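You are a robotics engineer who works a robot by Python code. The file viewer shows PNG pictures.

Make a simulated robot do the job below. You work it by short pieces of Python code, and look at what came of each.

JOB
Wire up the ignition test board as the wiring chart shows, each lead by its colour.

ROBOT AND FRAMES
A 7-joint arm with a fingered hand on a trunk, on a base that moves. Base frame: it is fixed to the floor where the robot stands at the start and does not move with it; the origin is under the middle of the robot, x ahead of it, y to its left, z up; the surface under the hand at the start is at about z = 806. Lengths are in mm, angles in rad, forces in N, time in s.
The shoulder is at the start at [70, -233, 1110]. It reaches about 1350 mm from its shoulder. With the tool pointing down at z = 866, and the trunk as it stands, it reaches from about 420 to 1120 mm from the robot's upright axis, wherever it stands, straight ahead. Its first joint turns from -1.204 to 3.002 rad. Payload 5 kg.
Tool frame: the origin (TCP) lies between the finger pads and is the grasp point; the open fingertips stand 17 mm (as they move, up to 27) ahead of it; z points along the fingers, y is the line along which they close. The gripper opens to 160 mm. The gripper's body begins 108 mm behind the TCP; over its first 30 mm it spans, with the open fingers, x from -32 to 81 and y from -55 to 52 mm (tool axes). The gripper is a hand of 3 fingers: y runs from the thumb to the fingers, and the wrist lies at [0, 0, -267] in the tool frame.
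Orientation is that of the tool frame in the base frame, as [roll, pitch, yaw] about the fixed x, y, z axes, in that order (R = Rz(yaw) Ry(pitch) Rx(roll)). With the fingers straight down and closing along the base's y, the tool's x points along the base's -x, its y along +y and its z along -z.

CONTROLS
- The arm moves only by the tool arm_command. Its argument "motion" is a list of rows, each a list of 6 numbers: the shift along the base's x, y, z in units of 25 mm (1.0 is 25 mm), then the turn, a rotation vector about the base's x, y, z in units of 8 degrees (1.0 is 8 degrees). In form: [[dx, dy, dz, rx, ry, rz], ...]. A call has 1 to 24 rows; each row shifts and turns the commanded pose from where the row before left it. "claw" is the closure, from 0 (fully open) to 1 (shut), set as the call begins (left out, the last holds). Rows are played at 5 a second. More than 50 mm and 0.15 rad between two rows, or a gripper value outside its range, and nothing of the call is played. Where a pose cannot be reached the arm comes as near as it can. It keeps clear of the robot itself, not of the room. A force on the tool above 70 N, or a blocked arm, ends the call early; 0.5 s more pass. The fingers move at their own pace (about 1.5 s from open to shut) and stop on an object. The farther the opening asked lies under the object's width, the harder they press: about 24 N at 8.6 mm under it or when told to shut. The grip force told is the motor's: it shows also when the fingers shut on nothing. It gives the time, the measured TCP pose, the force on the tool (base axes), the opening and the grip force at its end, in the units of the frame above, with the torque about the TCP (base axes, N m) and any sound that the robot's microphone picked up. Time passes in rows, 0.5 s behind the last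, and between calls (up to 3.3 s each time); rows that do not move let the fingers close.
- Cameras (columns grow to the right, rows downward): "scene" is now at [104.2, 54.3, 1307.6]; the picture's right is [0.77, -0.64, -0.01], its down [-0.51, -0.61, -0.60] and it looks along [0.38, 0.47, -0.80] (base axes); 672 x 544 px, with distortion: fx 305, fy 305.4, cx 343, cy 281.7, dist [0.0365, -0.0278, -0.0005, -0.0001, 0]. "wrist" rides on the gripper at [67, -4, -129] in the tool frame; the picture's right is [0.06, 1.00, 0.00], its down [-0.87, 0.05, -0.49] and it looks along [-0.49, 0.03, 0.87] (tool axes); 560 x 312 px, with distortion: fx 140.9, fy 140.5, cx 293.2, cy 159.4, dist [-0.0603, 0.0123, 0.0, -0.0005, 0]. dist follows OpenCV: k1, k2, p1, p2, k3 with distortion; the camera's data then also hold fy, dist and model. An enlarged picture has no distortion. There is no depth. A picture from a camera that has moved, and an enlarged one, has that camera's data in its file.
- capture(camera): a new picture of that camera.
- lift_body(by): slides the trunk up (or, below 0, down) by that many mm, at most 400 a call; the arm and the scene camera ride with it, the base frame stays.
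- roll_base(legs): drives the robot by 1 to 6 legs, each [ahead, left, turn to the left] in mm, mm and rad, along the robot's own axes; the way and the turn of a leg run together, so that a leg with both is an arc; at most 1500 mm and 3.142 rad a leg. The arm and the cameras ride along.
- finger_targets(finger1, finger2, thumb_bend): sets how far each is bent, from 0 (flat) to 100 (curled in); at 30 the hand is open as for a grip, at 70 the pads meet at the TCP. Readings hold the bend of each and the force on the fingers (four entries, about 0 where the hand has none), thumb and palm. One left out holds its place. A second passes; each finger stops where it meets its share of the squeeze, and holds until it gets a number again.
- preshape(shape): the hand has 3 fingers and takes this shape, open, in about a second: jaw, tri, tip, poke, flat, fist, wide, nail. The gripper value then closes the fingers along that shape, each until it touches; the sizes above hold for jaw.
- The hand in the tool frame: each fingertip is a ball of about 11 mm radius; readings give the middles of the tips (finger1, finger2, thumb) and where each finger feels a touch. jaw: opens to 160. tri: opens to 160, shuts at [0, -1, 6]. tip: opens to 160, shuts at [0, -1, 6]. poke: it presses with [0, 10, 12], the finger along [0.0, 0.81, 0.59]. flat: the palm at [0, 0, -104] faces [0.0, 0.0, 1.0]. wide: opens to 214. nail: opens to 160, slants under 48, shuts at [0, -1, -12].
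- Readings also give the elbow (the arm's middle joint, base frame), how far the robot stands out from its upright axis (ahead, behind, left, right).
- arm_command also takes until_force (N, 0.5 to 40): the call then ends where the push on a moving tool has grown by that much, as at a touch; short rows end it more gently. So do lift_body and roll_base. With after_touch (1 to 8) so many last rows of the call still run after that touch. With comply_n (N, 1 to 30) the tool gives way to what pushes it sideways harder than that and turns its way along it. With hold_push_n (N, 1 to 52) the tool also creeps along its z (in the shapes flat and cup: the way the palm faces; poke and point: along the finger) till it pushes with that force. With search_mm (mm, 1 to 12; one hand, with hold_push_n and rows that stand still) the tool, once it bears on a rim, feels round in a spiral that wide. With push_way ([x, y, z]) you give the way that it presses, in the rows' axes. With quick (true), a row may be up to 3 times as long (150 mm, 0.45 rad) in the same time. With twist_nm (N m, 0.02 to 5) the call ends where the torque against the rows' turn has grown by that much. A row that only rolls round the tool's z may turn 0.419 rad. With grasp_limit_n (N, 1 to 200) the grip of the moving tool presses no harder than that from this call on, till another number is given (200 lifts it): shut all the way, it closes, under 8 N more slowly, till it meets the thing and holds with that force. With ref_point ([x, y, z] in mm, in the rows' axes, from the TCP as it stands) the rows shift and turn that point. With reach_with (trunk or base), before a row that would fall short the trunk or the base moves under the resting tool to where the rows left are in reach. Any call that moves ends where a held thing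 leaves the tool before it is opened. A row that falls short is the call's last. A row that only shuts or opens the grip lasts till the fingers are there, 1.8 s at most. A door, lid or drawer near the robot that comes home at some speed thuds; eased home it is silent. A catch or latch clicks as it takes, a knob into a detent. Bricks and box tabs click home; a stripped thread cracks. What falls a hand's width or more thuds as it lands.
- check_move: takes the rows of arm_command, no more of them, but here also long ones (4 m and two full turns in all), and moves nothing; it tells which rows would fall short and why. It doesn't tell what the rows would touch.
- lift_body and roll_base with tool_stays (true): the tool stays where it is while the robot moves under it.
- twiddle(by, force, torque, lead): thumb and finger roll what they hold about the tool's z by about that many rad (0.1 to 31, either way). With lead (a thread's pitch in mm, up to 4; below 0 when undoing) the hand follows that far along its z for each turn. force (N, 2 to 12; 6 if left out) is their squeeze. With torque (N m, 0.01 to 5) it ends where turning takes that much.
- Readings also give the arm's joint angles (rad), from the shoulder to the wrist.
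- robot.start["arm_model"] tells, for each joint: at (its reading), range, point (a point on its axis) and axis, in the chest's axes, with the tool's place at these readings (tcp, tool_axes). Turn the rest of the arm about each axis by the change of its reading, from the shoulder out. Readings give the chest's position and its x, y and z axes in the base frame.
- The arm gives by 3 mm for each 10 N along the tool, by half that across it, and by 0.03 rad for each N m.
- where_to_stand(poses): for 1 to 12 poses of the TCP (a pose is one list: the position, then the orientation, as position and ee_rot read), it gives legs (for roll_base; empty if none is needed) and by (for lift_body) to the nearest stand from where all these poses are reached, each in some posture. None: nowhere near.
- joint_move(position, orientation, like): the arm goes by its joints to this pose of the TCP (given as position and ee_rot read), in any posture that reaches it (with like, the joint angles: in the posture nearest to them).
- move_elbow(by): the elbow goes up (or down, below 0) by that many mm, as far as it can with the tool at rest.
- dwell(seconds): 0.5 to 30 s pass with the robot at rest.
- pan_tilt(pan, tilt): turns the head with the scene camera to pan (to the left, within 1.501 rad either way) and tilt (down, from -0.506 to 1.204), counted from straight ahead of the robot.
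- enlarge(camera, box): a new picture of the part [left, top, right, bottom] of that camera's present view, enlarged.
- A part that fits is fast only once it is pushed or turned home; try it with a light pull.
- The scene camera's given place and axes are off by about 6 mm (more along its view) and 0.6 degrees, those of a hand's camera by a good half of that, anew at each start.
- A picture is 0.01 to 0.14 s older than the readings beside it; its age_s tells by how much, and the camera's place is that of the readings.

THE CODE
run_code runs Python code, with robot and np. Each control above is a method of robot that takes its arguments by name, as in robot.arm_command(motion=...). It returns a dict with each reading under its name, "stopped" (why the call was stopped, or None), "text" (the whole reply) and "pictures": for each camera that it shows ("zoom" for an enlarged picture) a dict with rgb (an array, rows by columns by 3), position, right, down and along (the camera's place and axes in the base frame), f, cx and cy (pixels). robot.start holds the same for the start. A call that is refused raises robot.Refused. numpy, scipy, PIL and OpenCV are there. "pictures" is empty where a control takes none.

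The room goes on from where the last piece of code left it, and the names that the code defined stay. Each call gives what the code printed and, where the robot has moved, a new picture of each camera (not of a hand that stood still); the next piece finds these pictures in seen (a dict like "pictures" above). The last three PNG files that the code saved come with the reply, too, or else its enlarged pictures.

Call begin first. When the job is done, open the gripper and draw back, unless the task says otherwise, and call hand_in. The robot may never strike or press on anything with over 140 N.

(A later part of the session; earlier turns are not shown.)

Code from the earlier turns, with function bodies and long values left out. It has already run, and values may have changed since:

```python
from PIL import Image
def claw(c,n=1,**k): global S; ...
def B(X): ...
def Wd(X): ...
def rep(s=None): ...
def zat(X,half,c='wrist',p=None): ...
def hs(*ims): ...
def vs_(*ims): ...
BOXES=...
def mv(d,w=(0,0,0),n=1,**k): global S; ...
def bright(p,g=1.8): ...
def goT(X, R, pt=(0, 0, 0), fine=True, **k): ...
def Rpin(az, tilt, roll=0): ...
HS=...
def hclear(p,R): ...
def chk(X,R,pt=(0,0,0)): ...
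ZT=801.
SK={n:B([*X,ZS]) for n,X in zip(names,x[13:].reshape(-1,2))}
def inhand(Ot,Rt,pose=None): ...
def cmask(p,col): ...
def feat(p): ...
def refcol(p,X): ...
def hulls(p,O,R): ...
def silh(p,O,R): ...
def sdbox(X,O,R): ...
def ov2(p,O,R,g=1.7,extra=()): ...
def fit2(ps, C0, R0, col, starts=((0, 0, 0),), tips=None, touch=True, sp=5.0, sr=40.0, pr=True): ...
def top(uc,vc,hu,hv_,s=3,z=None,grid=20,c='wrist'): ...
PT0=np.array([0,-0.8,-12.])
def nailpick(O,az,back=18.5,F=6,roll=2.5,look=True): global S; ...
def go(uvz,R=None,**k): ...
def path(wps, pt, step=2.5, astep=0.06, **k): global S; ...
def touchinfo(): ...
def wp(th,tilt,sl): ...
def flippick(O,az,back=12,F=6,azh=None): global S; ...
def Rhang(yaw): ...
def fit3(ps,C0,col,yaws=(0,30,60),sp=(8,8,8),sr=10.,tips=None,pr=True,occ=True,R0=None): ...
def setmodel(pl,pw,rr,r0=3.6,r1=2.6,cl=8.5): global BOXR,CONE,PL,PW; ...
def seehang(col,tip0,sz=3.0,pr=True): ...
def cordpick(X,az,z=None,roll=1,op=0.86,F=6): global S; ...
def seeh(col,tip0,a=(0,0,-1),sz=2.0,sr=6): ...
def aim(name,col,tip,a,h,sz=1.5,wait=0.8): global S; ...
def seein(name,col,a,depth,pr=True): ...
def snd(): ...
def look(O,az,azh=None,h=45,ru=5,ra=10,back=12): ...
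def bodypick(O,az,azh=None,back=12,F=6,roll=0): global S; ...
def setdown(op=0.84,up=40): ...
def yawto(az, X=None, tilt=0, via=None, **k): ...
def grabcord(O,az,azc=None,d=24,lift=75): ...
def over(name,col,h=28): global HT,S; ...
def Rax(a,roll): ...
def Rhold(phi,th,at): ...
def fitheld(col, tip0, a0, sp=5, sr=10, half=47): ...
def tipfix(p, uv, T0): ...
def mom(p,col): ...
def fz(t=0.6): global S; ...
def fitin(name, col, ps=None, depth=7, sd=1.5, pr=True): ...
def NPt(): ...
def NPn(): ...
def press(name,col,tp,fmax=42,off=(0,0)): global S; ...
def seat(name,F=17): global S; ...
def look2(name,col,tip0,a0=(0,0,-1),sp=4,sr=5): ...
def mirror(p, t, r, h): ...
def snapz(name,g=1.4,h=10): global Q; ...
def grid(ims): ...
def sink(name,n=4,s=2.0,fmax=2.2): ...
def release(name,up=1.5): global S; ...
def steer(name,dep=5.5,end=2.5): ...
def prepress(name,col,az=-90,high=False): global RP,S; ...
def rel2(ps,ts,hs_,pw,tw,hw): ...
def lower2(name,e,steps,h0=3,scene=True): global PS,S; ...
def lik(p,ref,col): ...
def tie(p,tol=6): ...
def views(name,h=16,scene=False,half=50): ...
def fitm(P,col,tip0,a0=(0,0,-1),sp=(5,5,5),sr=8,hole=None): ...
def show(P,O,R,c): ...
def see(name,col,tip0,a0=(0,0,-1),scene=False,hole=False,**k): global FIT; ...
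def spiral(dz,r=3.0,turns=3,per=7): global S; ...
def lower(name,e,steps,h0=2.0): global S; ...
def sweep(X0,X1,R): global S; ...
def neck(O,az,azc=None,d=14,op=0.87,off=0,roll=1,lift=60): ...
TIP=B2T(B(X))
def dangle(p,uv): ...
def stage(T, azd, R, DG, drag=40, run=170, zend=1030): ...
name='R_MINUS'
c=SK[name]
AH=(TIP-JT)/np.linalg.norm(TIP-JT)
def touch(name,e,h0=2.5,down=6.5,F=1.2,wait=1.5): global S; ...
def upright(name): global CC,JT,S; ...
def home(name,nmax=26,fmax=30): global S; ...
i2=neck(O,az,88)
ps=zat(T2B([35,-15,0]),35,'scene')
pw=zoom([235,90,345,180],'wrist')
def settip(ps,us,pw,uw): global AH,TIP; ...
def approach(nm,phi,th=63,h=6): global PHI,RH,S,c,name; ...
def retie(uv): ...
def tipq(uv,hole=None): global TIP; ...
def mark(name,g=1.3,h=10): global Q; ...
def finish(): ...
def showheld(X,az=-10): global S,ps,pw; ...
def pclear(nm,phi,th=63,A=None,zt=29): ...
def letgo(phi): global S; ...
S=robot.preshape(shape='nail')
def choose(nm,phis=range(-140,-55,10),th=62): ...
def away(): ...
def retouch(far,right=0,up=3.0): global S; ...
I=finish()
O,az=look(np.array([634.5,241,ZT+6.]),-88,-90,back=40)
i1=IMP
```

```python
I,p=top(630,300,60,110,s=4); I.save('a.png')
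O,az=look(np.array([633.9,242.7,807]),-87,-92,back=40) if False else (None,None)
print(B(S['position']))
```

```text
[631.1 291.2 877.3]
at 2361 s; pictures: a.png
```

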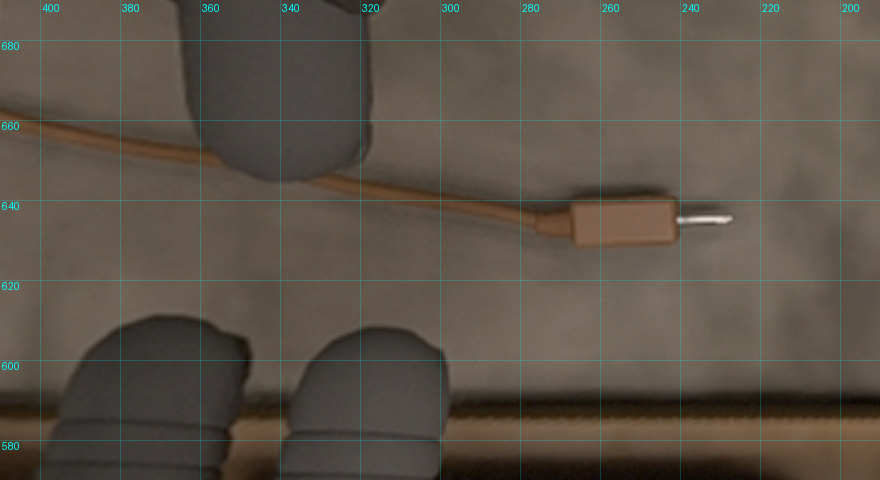

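```python
mv([0,0,25],n=2)
S=robot.preshape(shape='jaw'); claw(0.56,3)
print(S['fingertips'],S['width'])
R=Rpin(-188,0,16); TT=np.array(S['fingertips'][2])
for X in ([612,262,812],[632,262,812]):
    print(hclear(Wd(np.array(X,float))-R@TT,R), chk(X,R,TT))
print(HS.shape,BOXES)
```

```text
[[15.3, 45.3, 5.5], [-14.7, 44.5, 5.6], [0.7, -47.3, 5.6]] 69.9
(47, 'top', 9) every row is in reach
fingertips at the last pose, as now bent (base frame): [[537.0, 456.0, 838.0], [567.0, 458.0, 837.0], [555.0, 368.0, 813.0]]
(47, 'top', 9) every row is in reach
fingertips at the last pose, as now bent (base frame): [[557.0, 460.0, 838.0], [587.0, 461.0, 837.0], [575.0, 372.0, 813.0]]
(10, 4) {'plinthbase': ([520, -420, 800], [750, -140, 890]), 'plinth': ([540, -400, 800], [750, -170, 990]), 'shafts': ([400, -160, 800], [455, 30, 925]), 'crank': ([600, -1300, 800], [750, -520, 1090]), 'clutch': ([-480, 930, 800], [100, 1110, 1100])}
at 2366 s; pictures: scene, wrist
```

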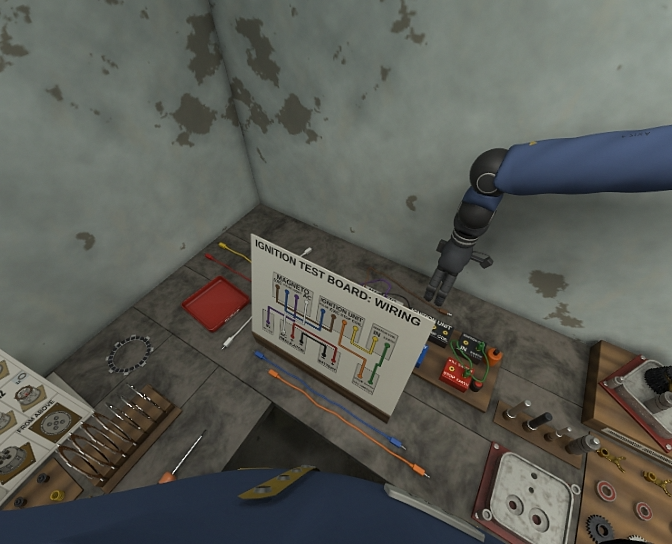

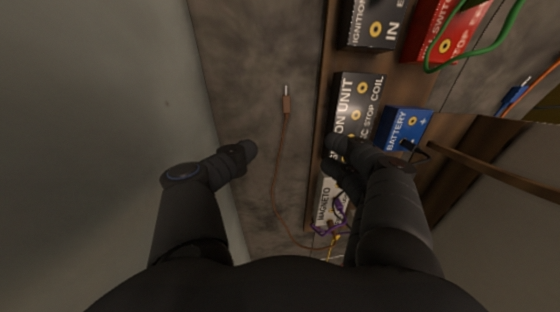

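```python
yawto(-188,[620,310,930]); rep()
sweep([612,264],[632,264],R)
rep()
I,p=top(640,300,60,110,s=4); I.save('a.png')
```

```text
t 2369.7 uvz [619.8 311.8 918.1] F [0.8 0.3 0.2] w 69.9 g 0.0 stop None q [1.613, 0.588, -1.925, 1.869, -1.241, -0.065, 1.754] elb [ 603.8  -92.  1422.2] {'wall': (66, 'fore')}
down 812.1 True
[632.9 263.5 815.2] None
t 2379.6 uvz [641.9 307.2 902.2] F [ 0.8 -0.  -0.1] w 69.6 g 0.0 stop None q [1.497, 0.785, -1.836, 1.922, -1.004, -0.173, 1.56] elb [ 575.9 -192.9 1372.7] {'wall': (52, 'fore'), 'top': (113, 'hand')}
at 2380 s; pictures: scene, wrist, a.png
```

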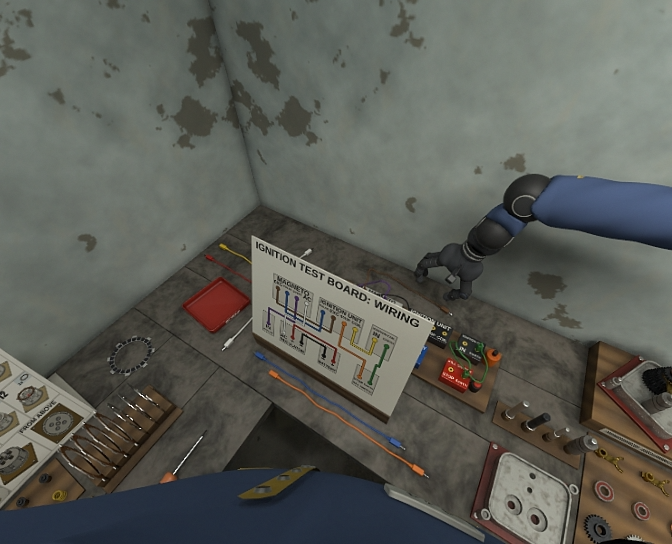

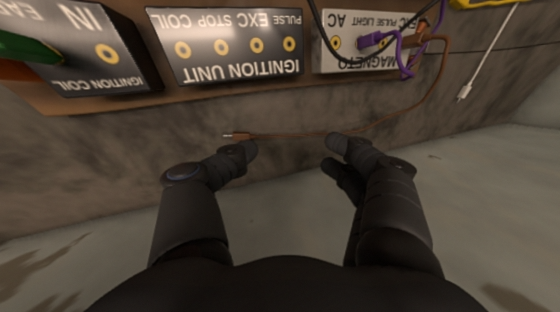

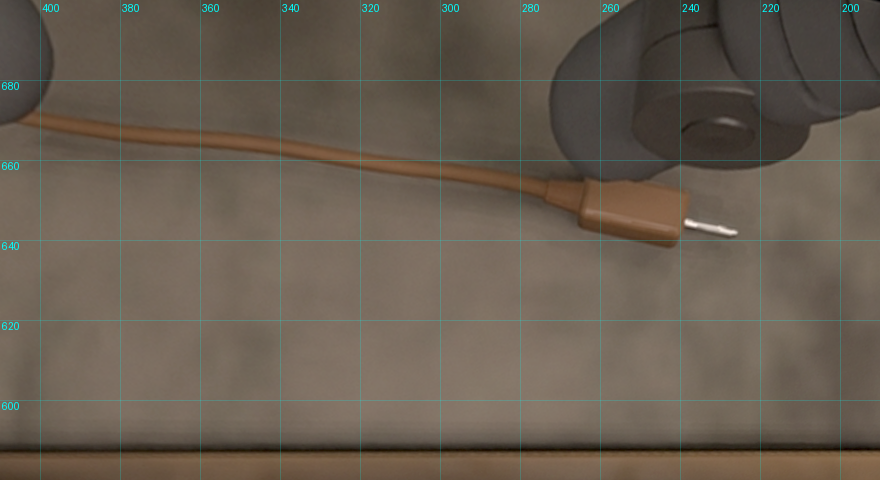

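```python
S=robot.preshape(shape='nail'); claw(0.87,3)
yawto(-100,[652,285,900])
O,az=look(np.array([645,239,807.]),-103,-100,back=40); rep()
I,p=top(650,280,40,70,s=6); hs(IMP,I).save('a.png')
```

```text
plug [645.  239.6 807. ] -100.3 64
t 2389.3 uvz [654.3 279.4 844.6] F [0.1 1.  0. ] w 19.8 g 0.1 stop None q [1.588, 0.586, -2.077, 1.763, -1.084, -0.086, 0.105] elb [ 608.  -92. 1412.] {'wall': (17, 'hand'), 'top': (74, 'hand')}
at 2389 s; pictures: scene, wrist, a.png
```

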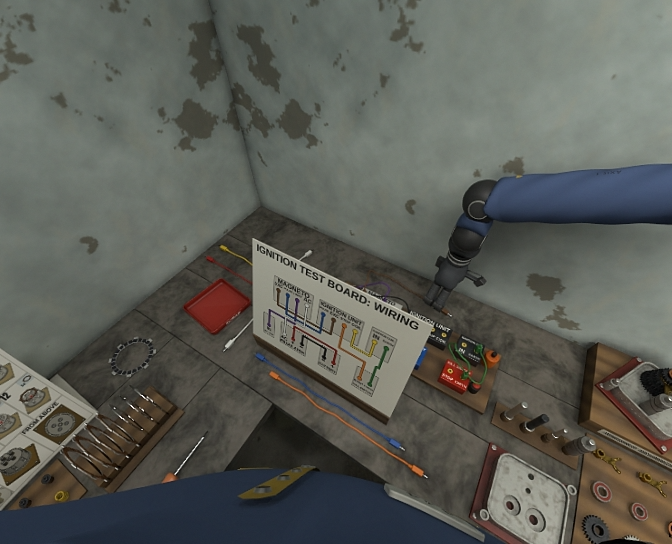

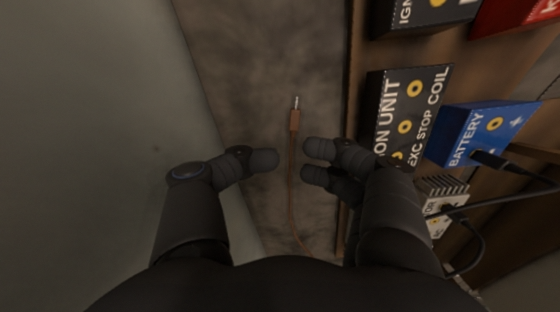

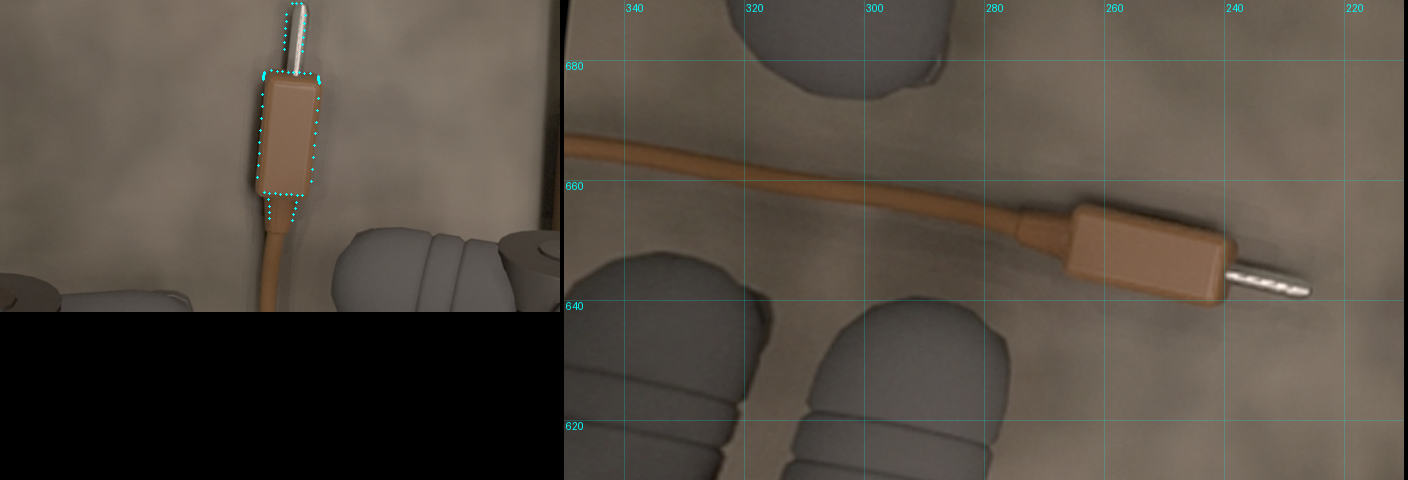

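```python
I=neck(O,az,-102,op=0.87); I.save('b.png'); rep()
col='brown'; choose('I_EXC')
```

```text
down -0.1
shut 0.3 [[15.4, 7.4, -11.7], [-15.6, 6.1, -11.8], [0.8, -10.8, -12.4]] [[12.4, 0.0, -7.8], None, [-0.1, -10.8, -1.0]] [2.2, 0.1, 0.0, 0.1, 1.7, 0.0]
t 2398.5 uvz [651.5 285.4 859.6] F [ 0.1  0.5 -0.9] w 0.3 g 5.1 stop None q [1.581, 0.592, -2.032, 1.765, -1.122, -0.065, 0.148] elb [ 606.7  -93.  1409.4] {'wall': (20, 'hand'), 'top': (87, 'hand')}
-140 [(46, 'B_MINUS', 9), (51, 'K_EARTH', 10)] (64, 'top', 9)
-130 [(42, 'B_MINUS', 9), (48, 'K_EARTH', 10)] (64, 'top', 9)
-120 [(32, 'K_EARTH', 0), (40, 'B_MINUS', 9)] (57, 'shafts', 0)
-110 [(21, 'K_EARTH', 0), (41, 'B_MINUS', 9)] (49, 'shafts', 0)
-100 [(24, 'K_EARTH', 0), (37, 'C_EARTH', 10)] (55, 'shafts', 0)
-90 [(21, 'C_EARTH', 0), (39, 'K_EARTH', 0)] (64, 'top', 9)
-80 [(7, 'C_EARTH', 0), (31, 'coil', 0)] (64, 'top', 9)
-70 [(9, 'C_EARTH', 0), (32, 'coil', 0)] (64, 'top', 9)
-60 [(25, 'C_EARTH', 0), (45, 'coil', 0)] (36, 'wall', 0)
at 2399 s; pictures: scene, wrist, b.png
```

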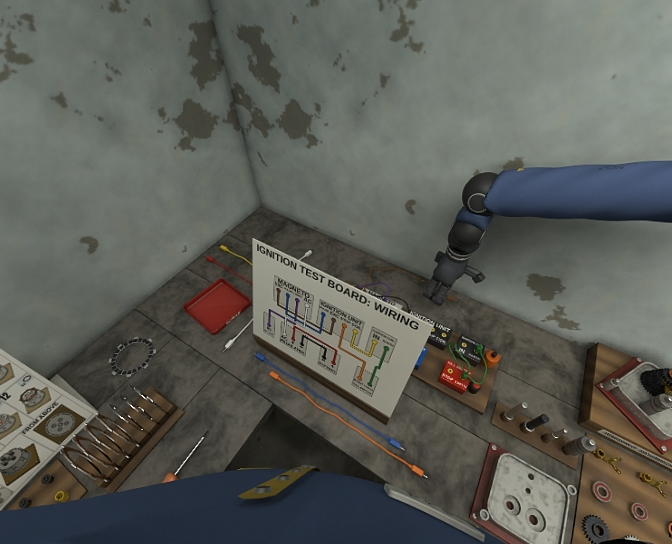

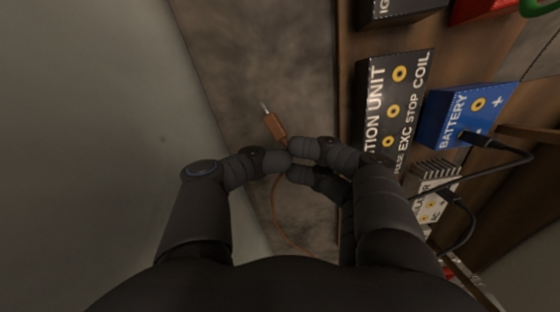

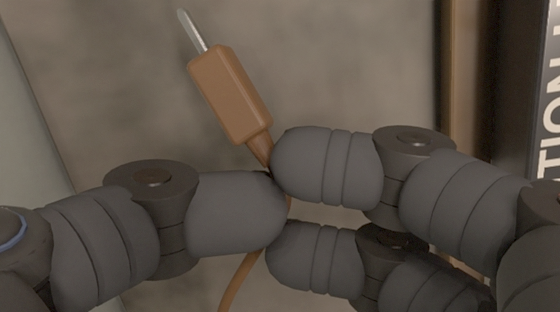

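```python
showheld([600,280,1000],az=-70)
```

```text
t 2402.6 uvz [599.8 280.2 988.2] F [-0.3 -0.5 -0.5] w 0.3 g 5.6 stop None q [1.784, 0.627, -2.014, 2.002, -1.22, 0.023, -0.232] elb [ 595.  -114.3 1500.6] {'wall': (77, 'hand')}
at 2403 s; pictures: scene, wrist, a.png
```

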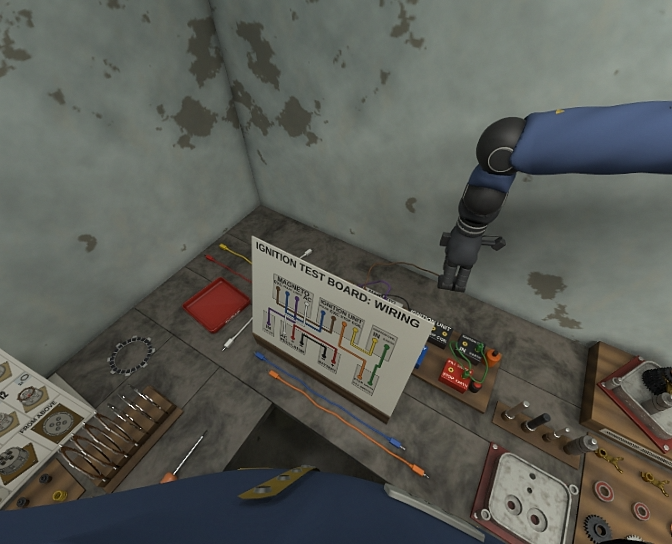

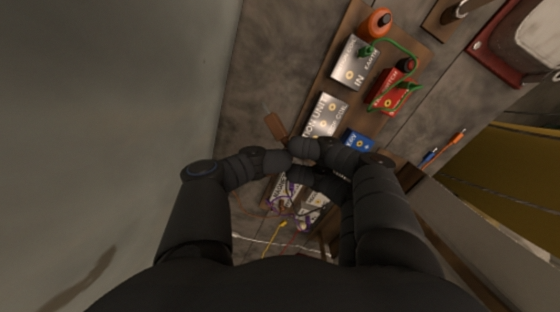

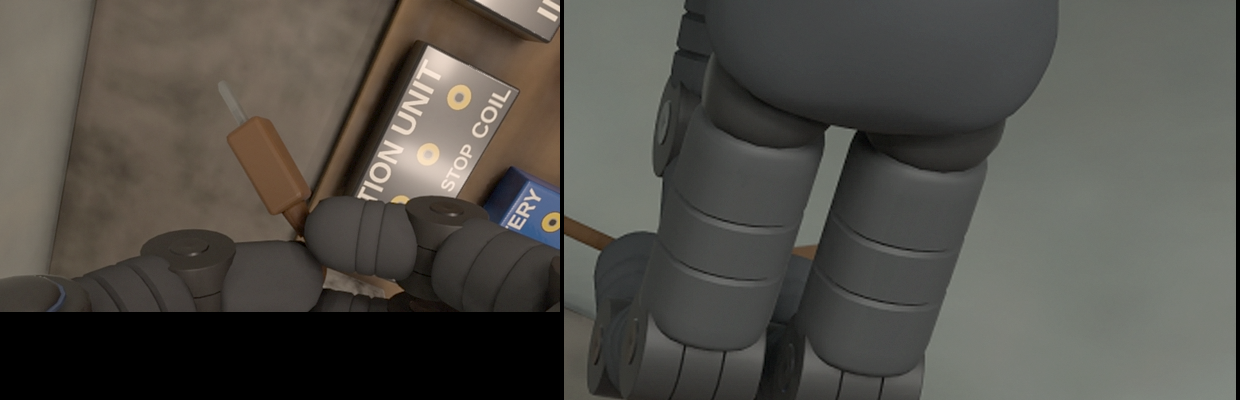

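```python
showheld([600,280,1000],az=-135)
```

```text
t 2407.0 uvz [600.2 280.1 987.7] F [-0.4 -0.1  0.8] w 0.3 g 5.2 stop None q [1.773, 0.639, -2.002, 2.002, -1.222, 0.017, 0.895] elb [ 594.7 -117.5 1496.4] {'wall': (80, 'upper')}
at 2407 s; pictures: scene, wrist, a.png
```

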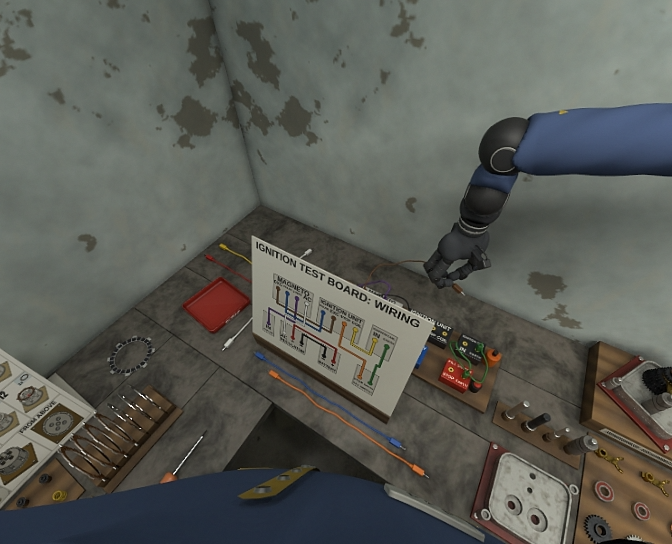

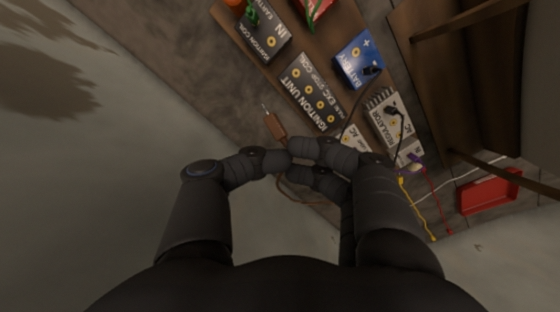

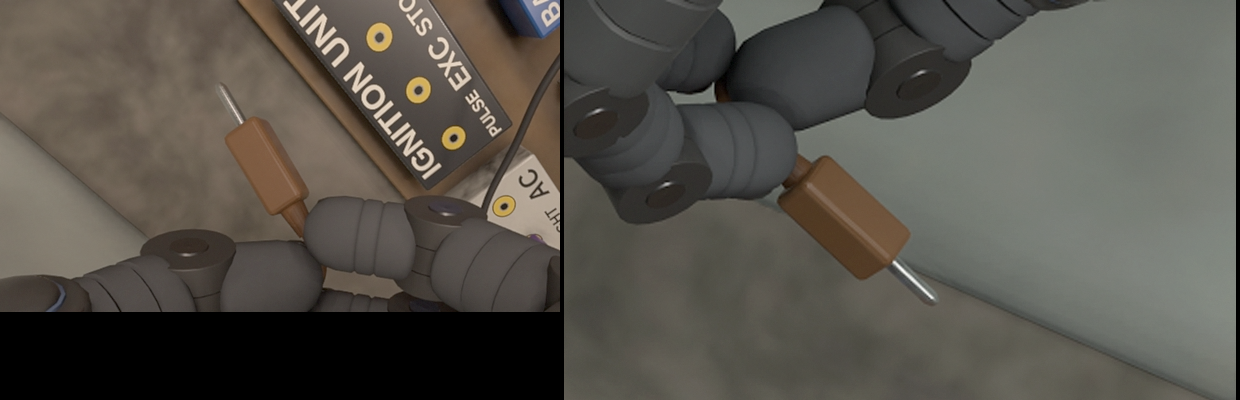

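```python
settip(ps,(373,303),pw,(220,83))
print(pclear('I_EXC',-102,62))
approach('I_EXC',-102,th=62)
```

```text
held tip [ 47.8 -29.2   9. ] [1.1 1.1] 46.31554879850444
([(23, 'K_EARTH', 0), (37, 'C_EARTH', 10)], (52, 'shafts', 0))
(53, 'shafts', 0) cam [482.7 172.9 895. ]
t 2415.6 uvz [546.2 312.2 907.8] F [-0.9 -0.3 -0.3] w 0.3 g 5.2 stop None q [1.157, 1.117, -1.937, 2.14, 0.087, -0.155, 0.052] elb [ 450.8 -364.3 1290.7] {'top': (83, 'hand'), 'plinth': (118, 'fore'), 'shafts': (80, 'hand')}
[253.  99.] [276. 140.] ['I_PULSE']
at 2416 s; pictures: scene, wrist, a.png
```

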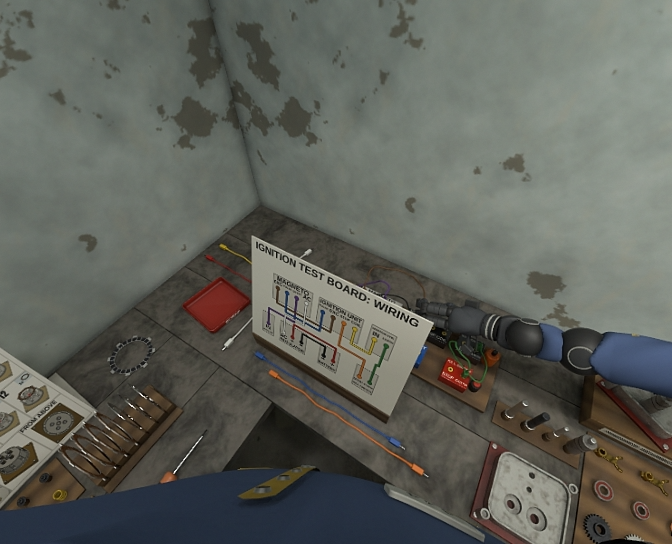

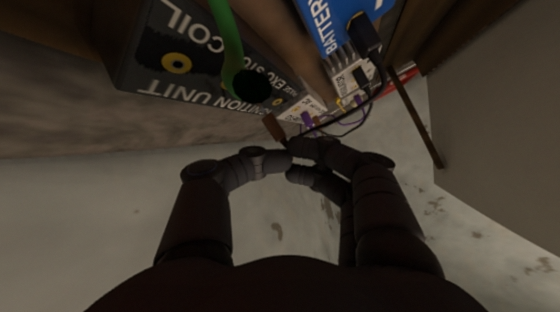

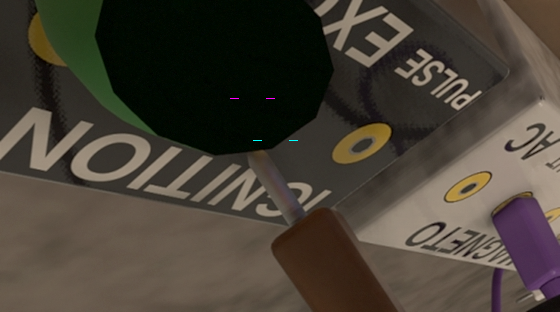

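```python
mv([0,0,40],n=5,until_force=3); print(B(S['force']))
print(pclear('I_EXC',-128,62))
RH=Rhold(-128,62,AH); print(chk(SK['I_EXC']+[0,0,6],RH,TIP))
PHI=-128; goT(c+[0,0,50],RH,TIP,step=10,astep=0.06,fine=False); goT(c+[0,0,6],RH,TIP,step=5); S=robot.dwell(seconds=2); rep(); mark(name).save('a.png')
```

```text
[ 0.1 -0.3  0.1]
([(40, 'B_MINUS', 9), (45, 'K_EARTH', 0)], (65, 'top', 9))
every row is in reach
fingertips at the last pose, as now bent (base frame): [[471.0, 394.0, 903.0], [492.0, 396.0, 925.0], [491.0, 385.0, 907.0]]
t 2424.5 uvz [553.3 308.  908.5] F [-1.1 -0.5 -1. ] w 0.3 g 5.0 stop None q [0.99, 1.045, -1.92, 2.26, 0.476, -0.675, -0.028] elb [ 448.9 -344.1 1233.4] {'chart': (97, 'hand'), 'top': (83, 'hand'), 'shafts': (66, 'fore')}
[265. 108.] [279. 144.] ['I_STOP', 'I_PULSE']
at 2424 s; pictures: scene, wrist, a.png
```

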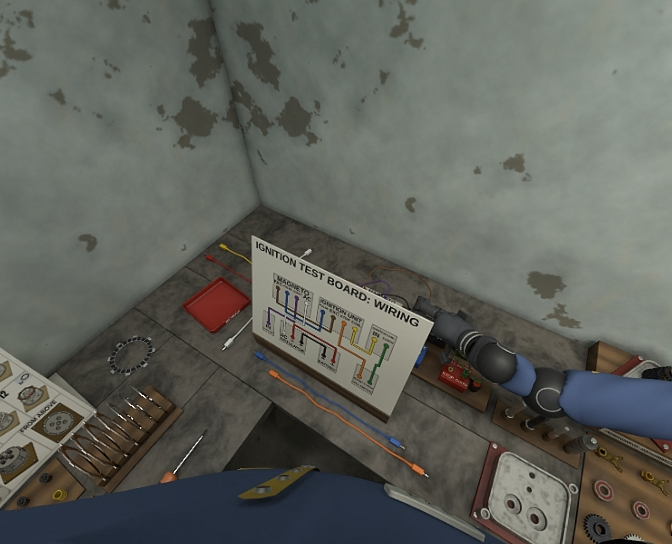

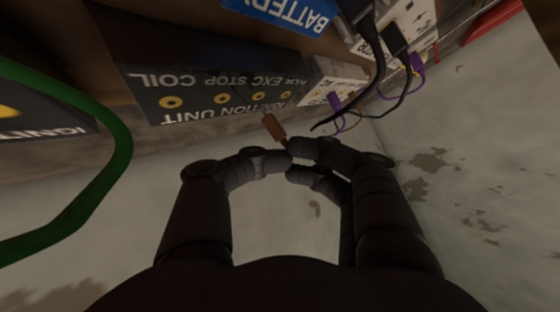

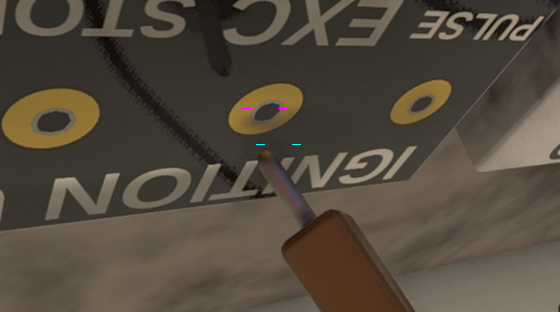

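```python
e=tipq((261,150),(266,110)); touch(name,e)
```

```text
off [1.1 1.5 0. ]
TIP [ 46.9 -31.9   8.2] e [ 0.9 -3.7  6.5]
[263. 104.] [270. 114.] ['I_STOP', 'I_PULSE']
tip z [-0.7  0.6 -2.8] True [ 0.3 -0.  -0.1]
[263. 111.] [257.  89.] ['I_STOP', 'I_PULSE']
at 2431 s; pictures: scene, wrist, a.png
```

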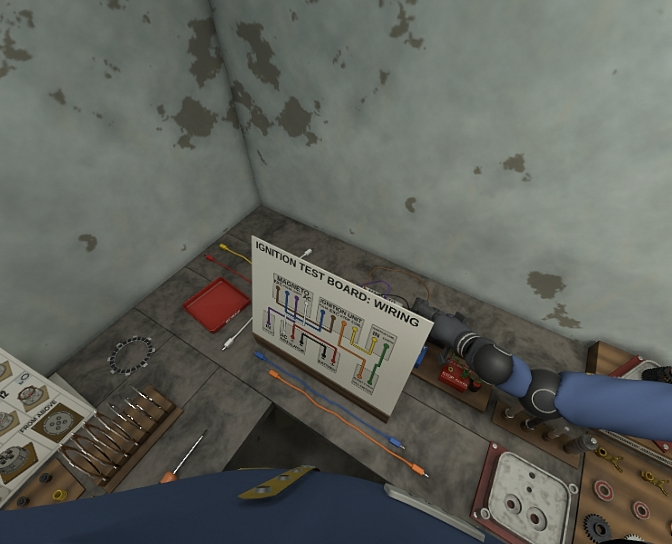

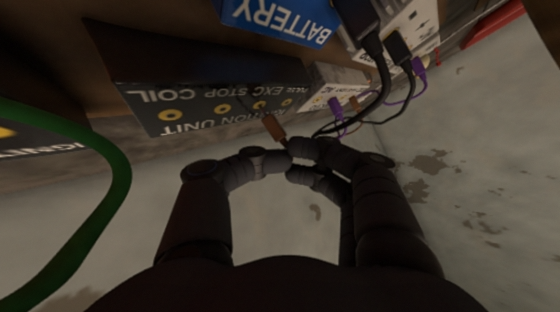

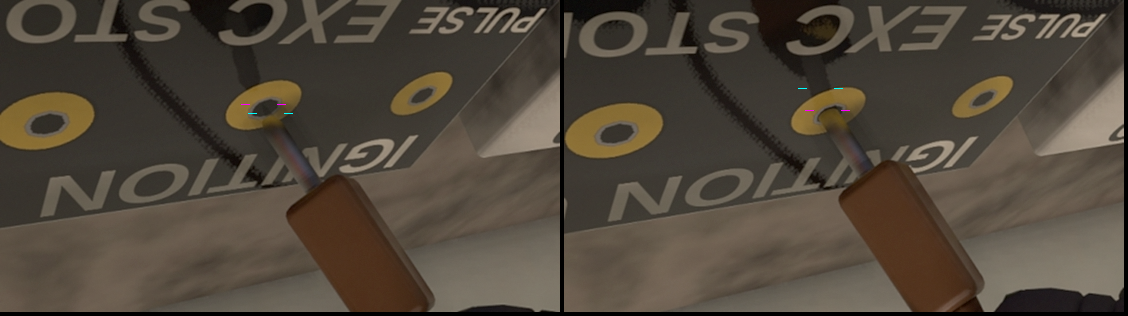

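```python
p=zat(SK[name]+[0,0,3],16,'wrist'); bright(p,1.6).save('a.png')
```

```text
at 2431 s; pictures: a.png
```

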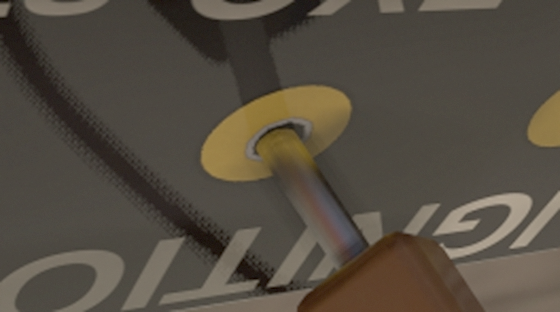

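```python
I=finish()
```

```text
JT [10.2 -4.8 -6.3] r0 [ 0.6  7.9 44.3] [ 1.5  4.4 43.8]F2.9 [-1.8 -1.3 42.9]F-1.8
I_EXC SNAP 43/2 43/3 40/3 40/6 38/9 38/8 36/11 35/14 36/14 31/10 seat 13 [-1.1 -1.2 31.1] [-1.1 -0.3 13.2]
up [-1.2  0.9  0.1] None
t 2457.2 uvz [529.3 287.3 977.7] F [-1.2  0.9  0.1] w 86.9 g 0.0 stop None q [1.724, 0.614, -1.958, 2.129, -1.257, -0.056, 1.496] elb [ 602.2 -104.3 1476.5] {'wall': (74, 'upper'), 'chart': (95, 'hand')}
at 2457 s; pictures: scene, wrist, a.png
```

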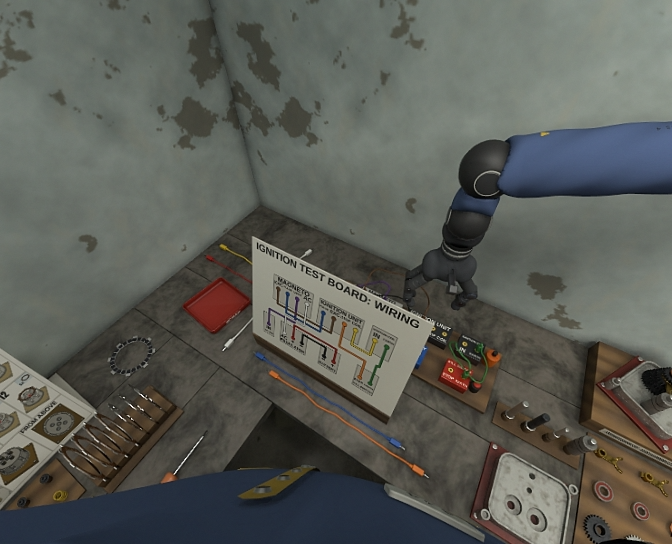

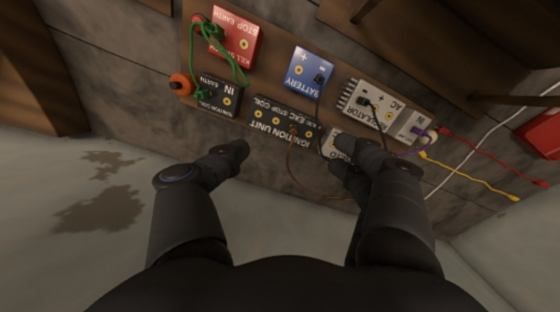

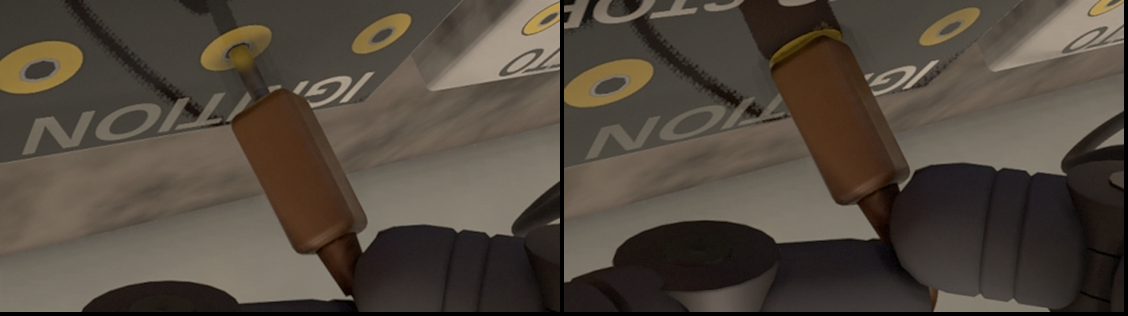

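```python
claw(0.87,3)
yawto(-90,[520,450,1040]); goT([500,660,960],Rpin(-90,0),PT0,step=20); rep()
I,p=top(500,680,130,170,s=2.6); I.save('a.png')
```

```text
t 2466.2 uvz [500.1 661.5 947.8] F [-0.3 -0.8 -0.4] w 20.4 g 0.2 stop None q [1.721, -0.075, -2.004, 1.494, -1.145, 0.18, 0.358] elb [ 548.3  270.8 1479.5] {'chart': (98, 'hand')}
at 2466 s; pictures: scene, wrist, a.png
```

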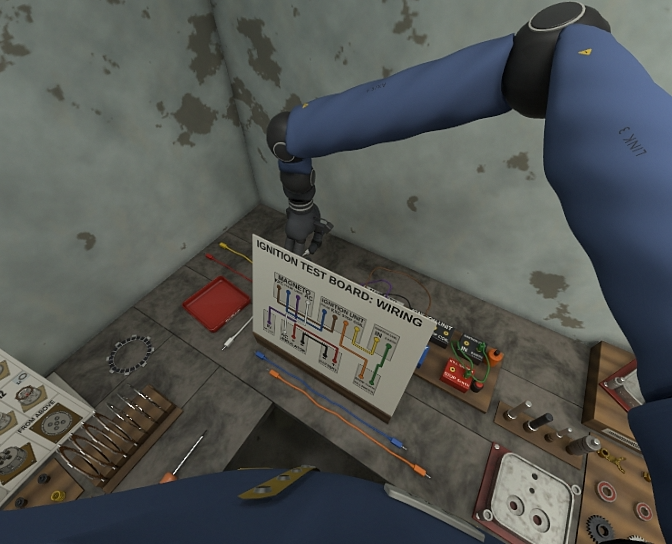

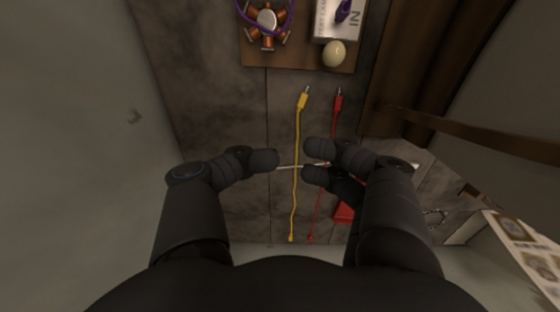

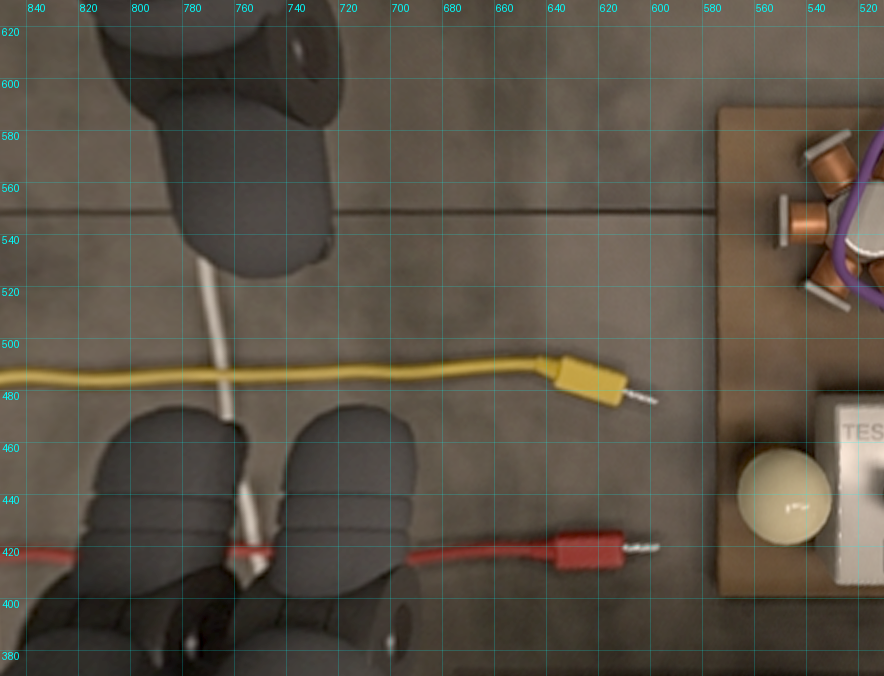

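```python
O,az=look(np.array([480,610,807.]),-108,-92,back=40); rep()
I,p=top(487,645,40,60,s=6); hs(IMP,I).save('a.png')
```

```text
plug [479.3 610.5 807. ] -108.0 80
t 2468.6 uvz [490.3 648.4 843.3] F [0.3 0.  0.3] w 20.4 g 0.0 stop None q [1.59, -0.075, -2.059, 1.466, -1.079, 0.061, 0.361] elb [ 552.4  267.2 1402.9] {'chart': (75, 'wrist'), 'top': (71, 'hand')}
at 2469 s; pictures: scene, wrist, a.png
```

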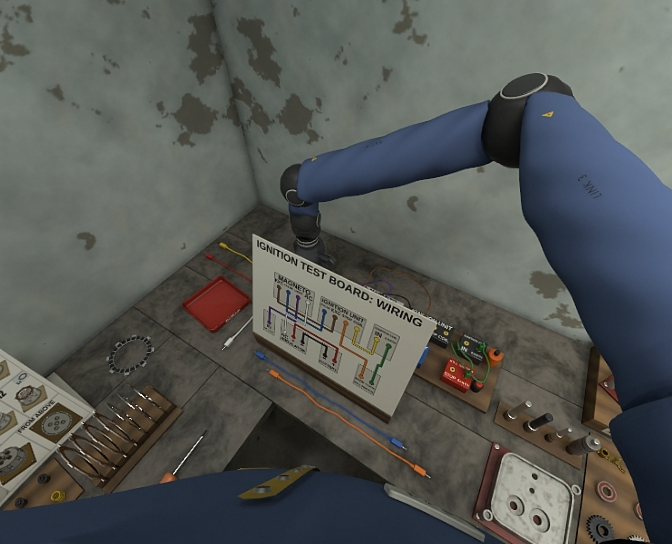

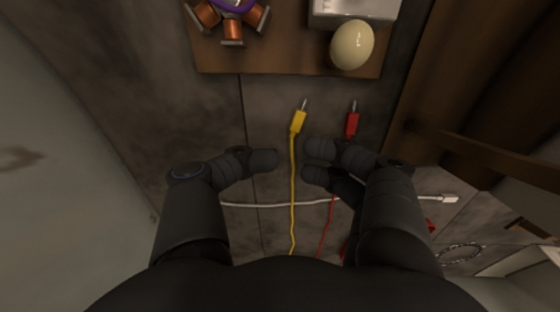

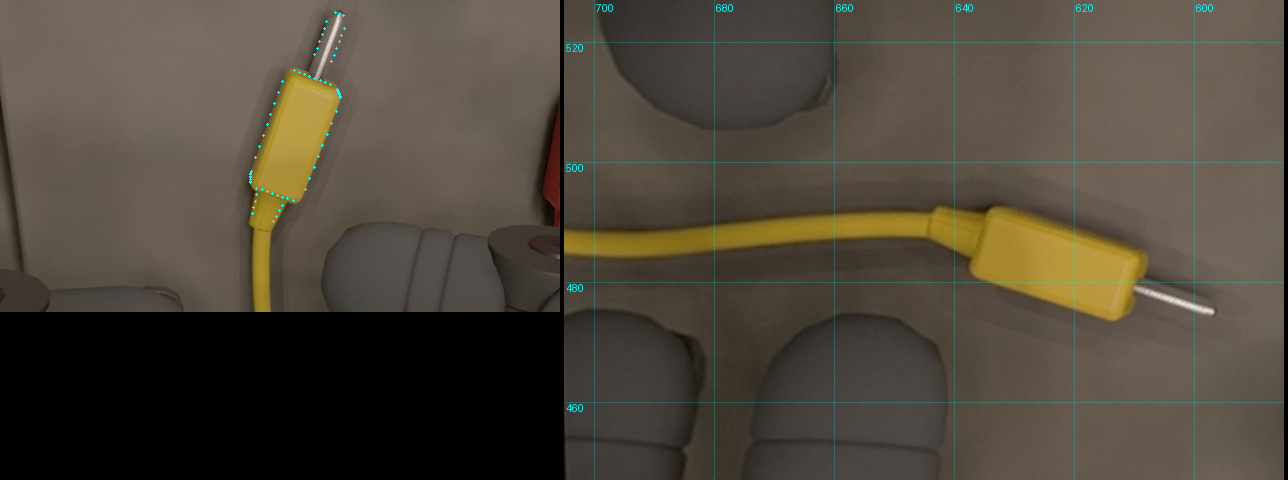

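```python
col='yellow'
I=neck(O,az,-89,op=0.87,d=14.5); I.save('b.png'); rep()
```

```text
down 0.5
shut 0.0 [[14.7, 7.9, -12.2], [-13.9, 5.8, -11.1], [-0.1, -10.2, -13.4]] [[13.5, -0.4, -7.7], [-15.1, 5.5, -1.0], [0.1, -10.7, -1.4]] [1.1, 1.3, 0.0, 0.1, 1.5, 0.0]
t 2478.2 uvz [487.  657.3 859. ] F [-0.3 -0.4  0.5] w 0.0 g 5.6 stop None q [1.599, -0.084, -2.039, 1.447, -1.103, 0.094, 0.298] elb [ 546.3  276.7 1411.4] {'chart': (79, 'wrist'), 'top': (85, 'hand')}
at 2478 s; pictures: scene, wrist, b.png
```

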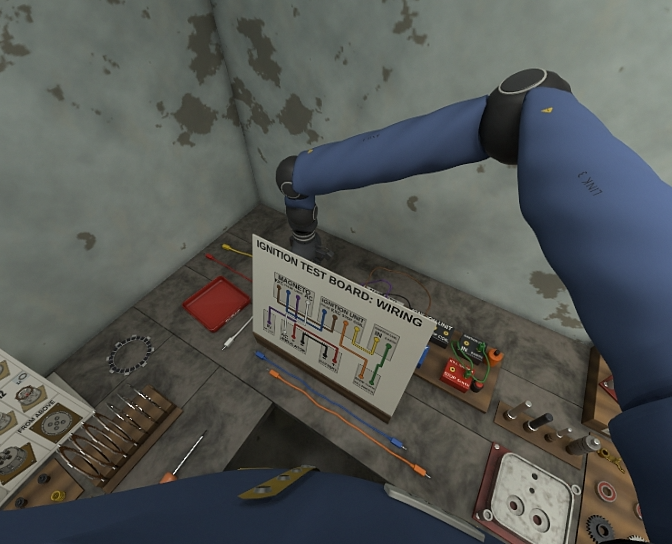

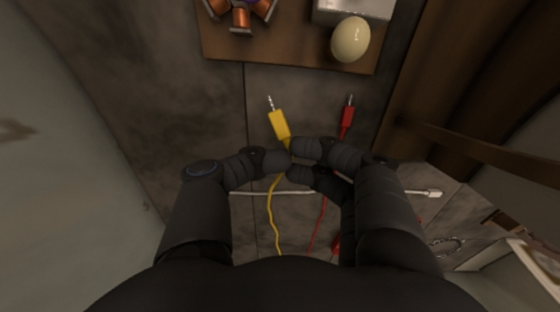

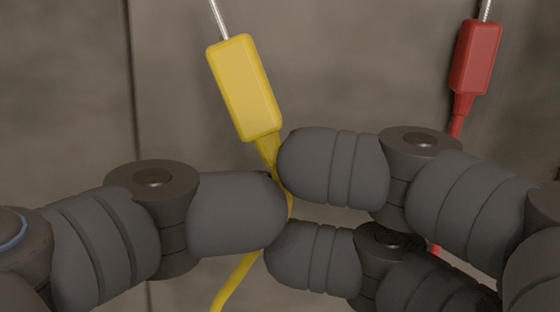

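```python
R=Rpin(-100,0)
print(chk([520,780,1100],R,PT0)); print(chk([520,790,1285],R,PT0))
goT([510,740,1000],R,PT0,step=14,fine=False); goT([520,790,1150],R,PT0,step=14,fine=False); goT([520,790,1285],R,PT0,step=12,fine=False); S=robot.dwell(seconds=3); rep()
p=zat([520,800,930],70,'scene'); bright(p,1.3).save('a.png')
```

```text
every row is in reach
fingertips at the last pose, as now bent (base frame): [[366.0, 845.0, 1100.0], [369.0, 875.0, 1099.0], [384.0, 860.0, 1101.0]]
every row is in reach
fingertips at the last pose, as now bent (base frame): [[364.0, 855.0, 1285.0], [367.0, 885.0, 1283.0], [382.0, 870.0, 1285.0]]
t 2490.8 uvz [ 518.4  790.8 1274. ] F [ 0.2 -0.1 -0.5] w 0.0 g 4.6 stop None q [2.15, -0.314, -2.021, 1.086, -1.26, 0.777, 0.347] elb [ 401.1  359.2 1676.2] {}
at 2491 s; pictures: scene, wrist, a.png
```

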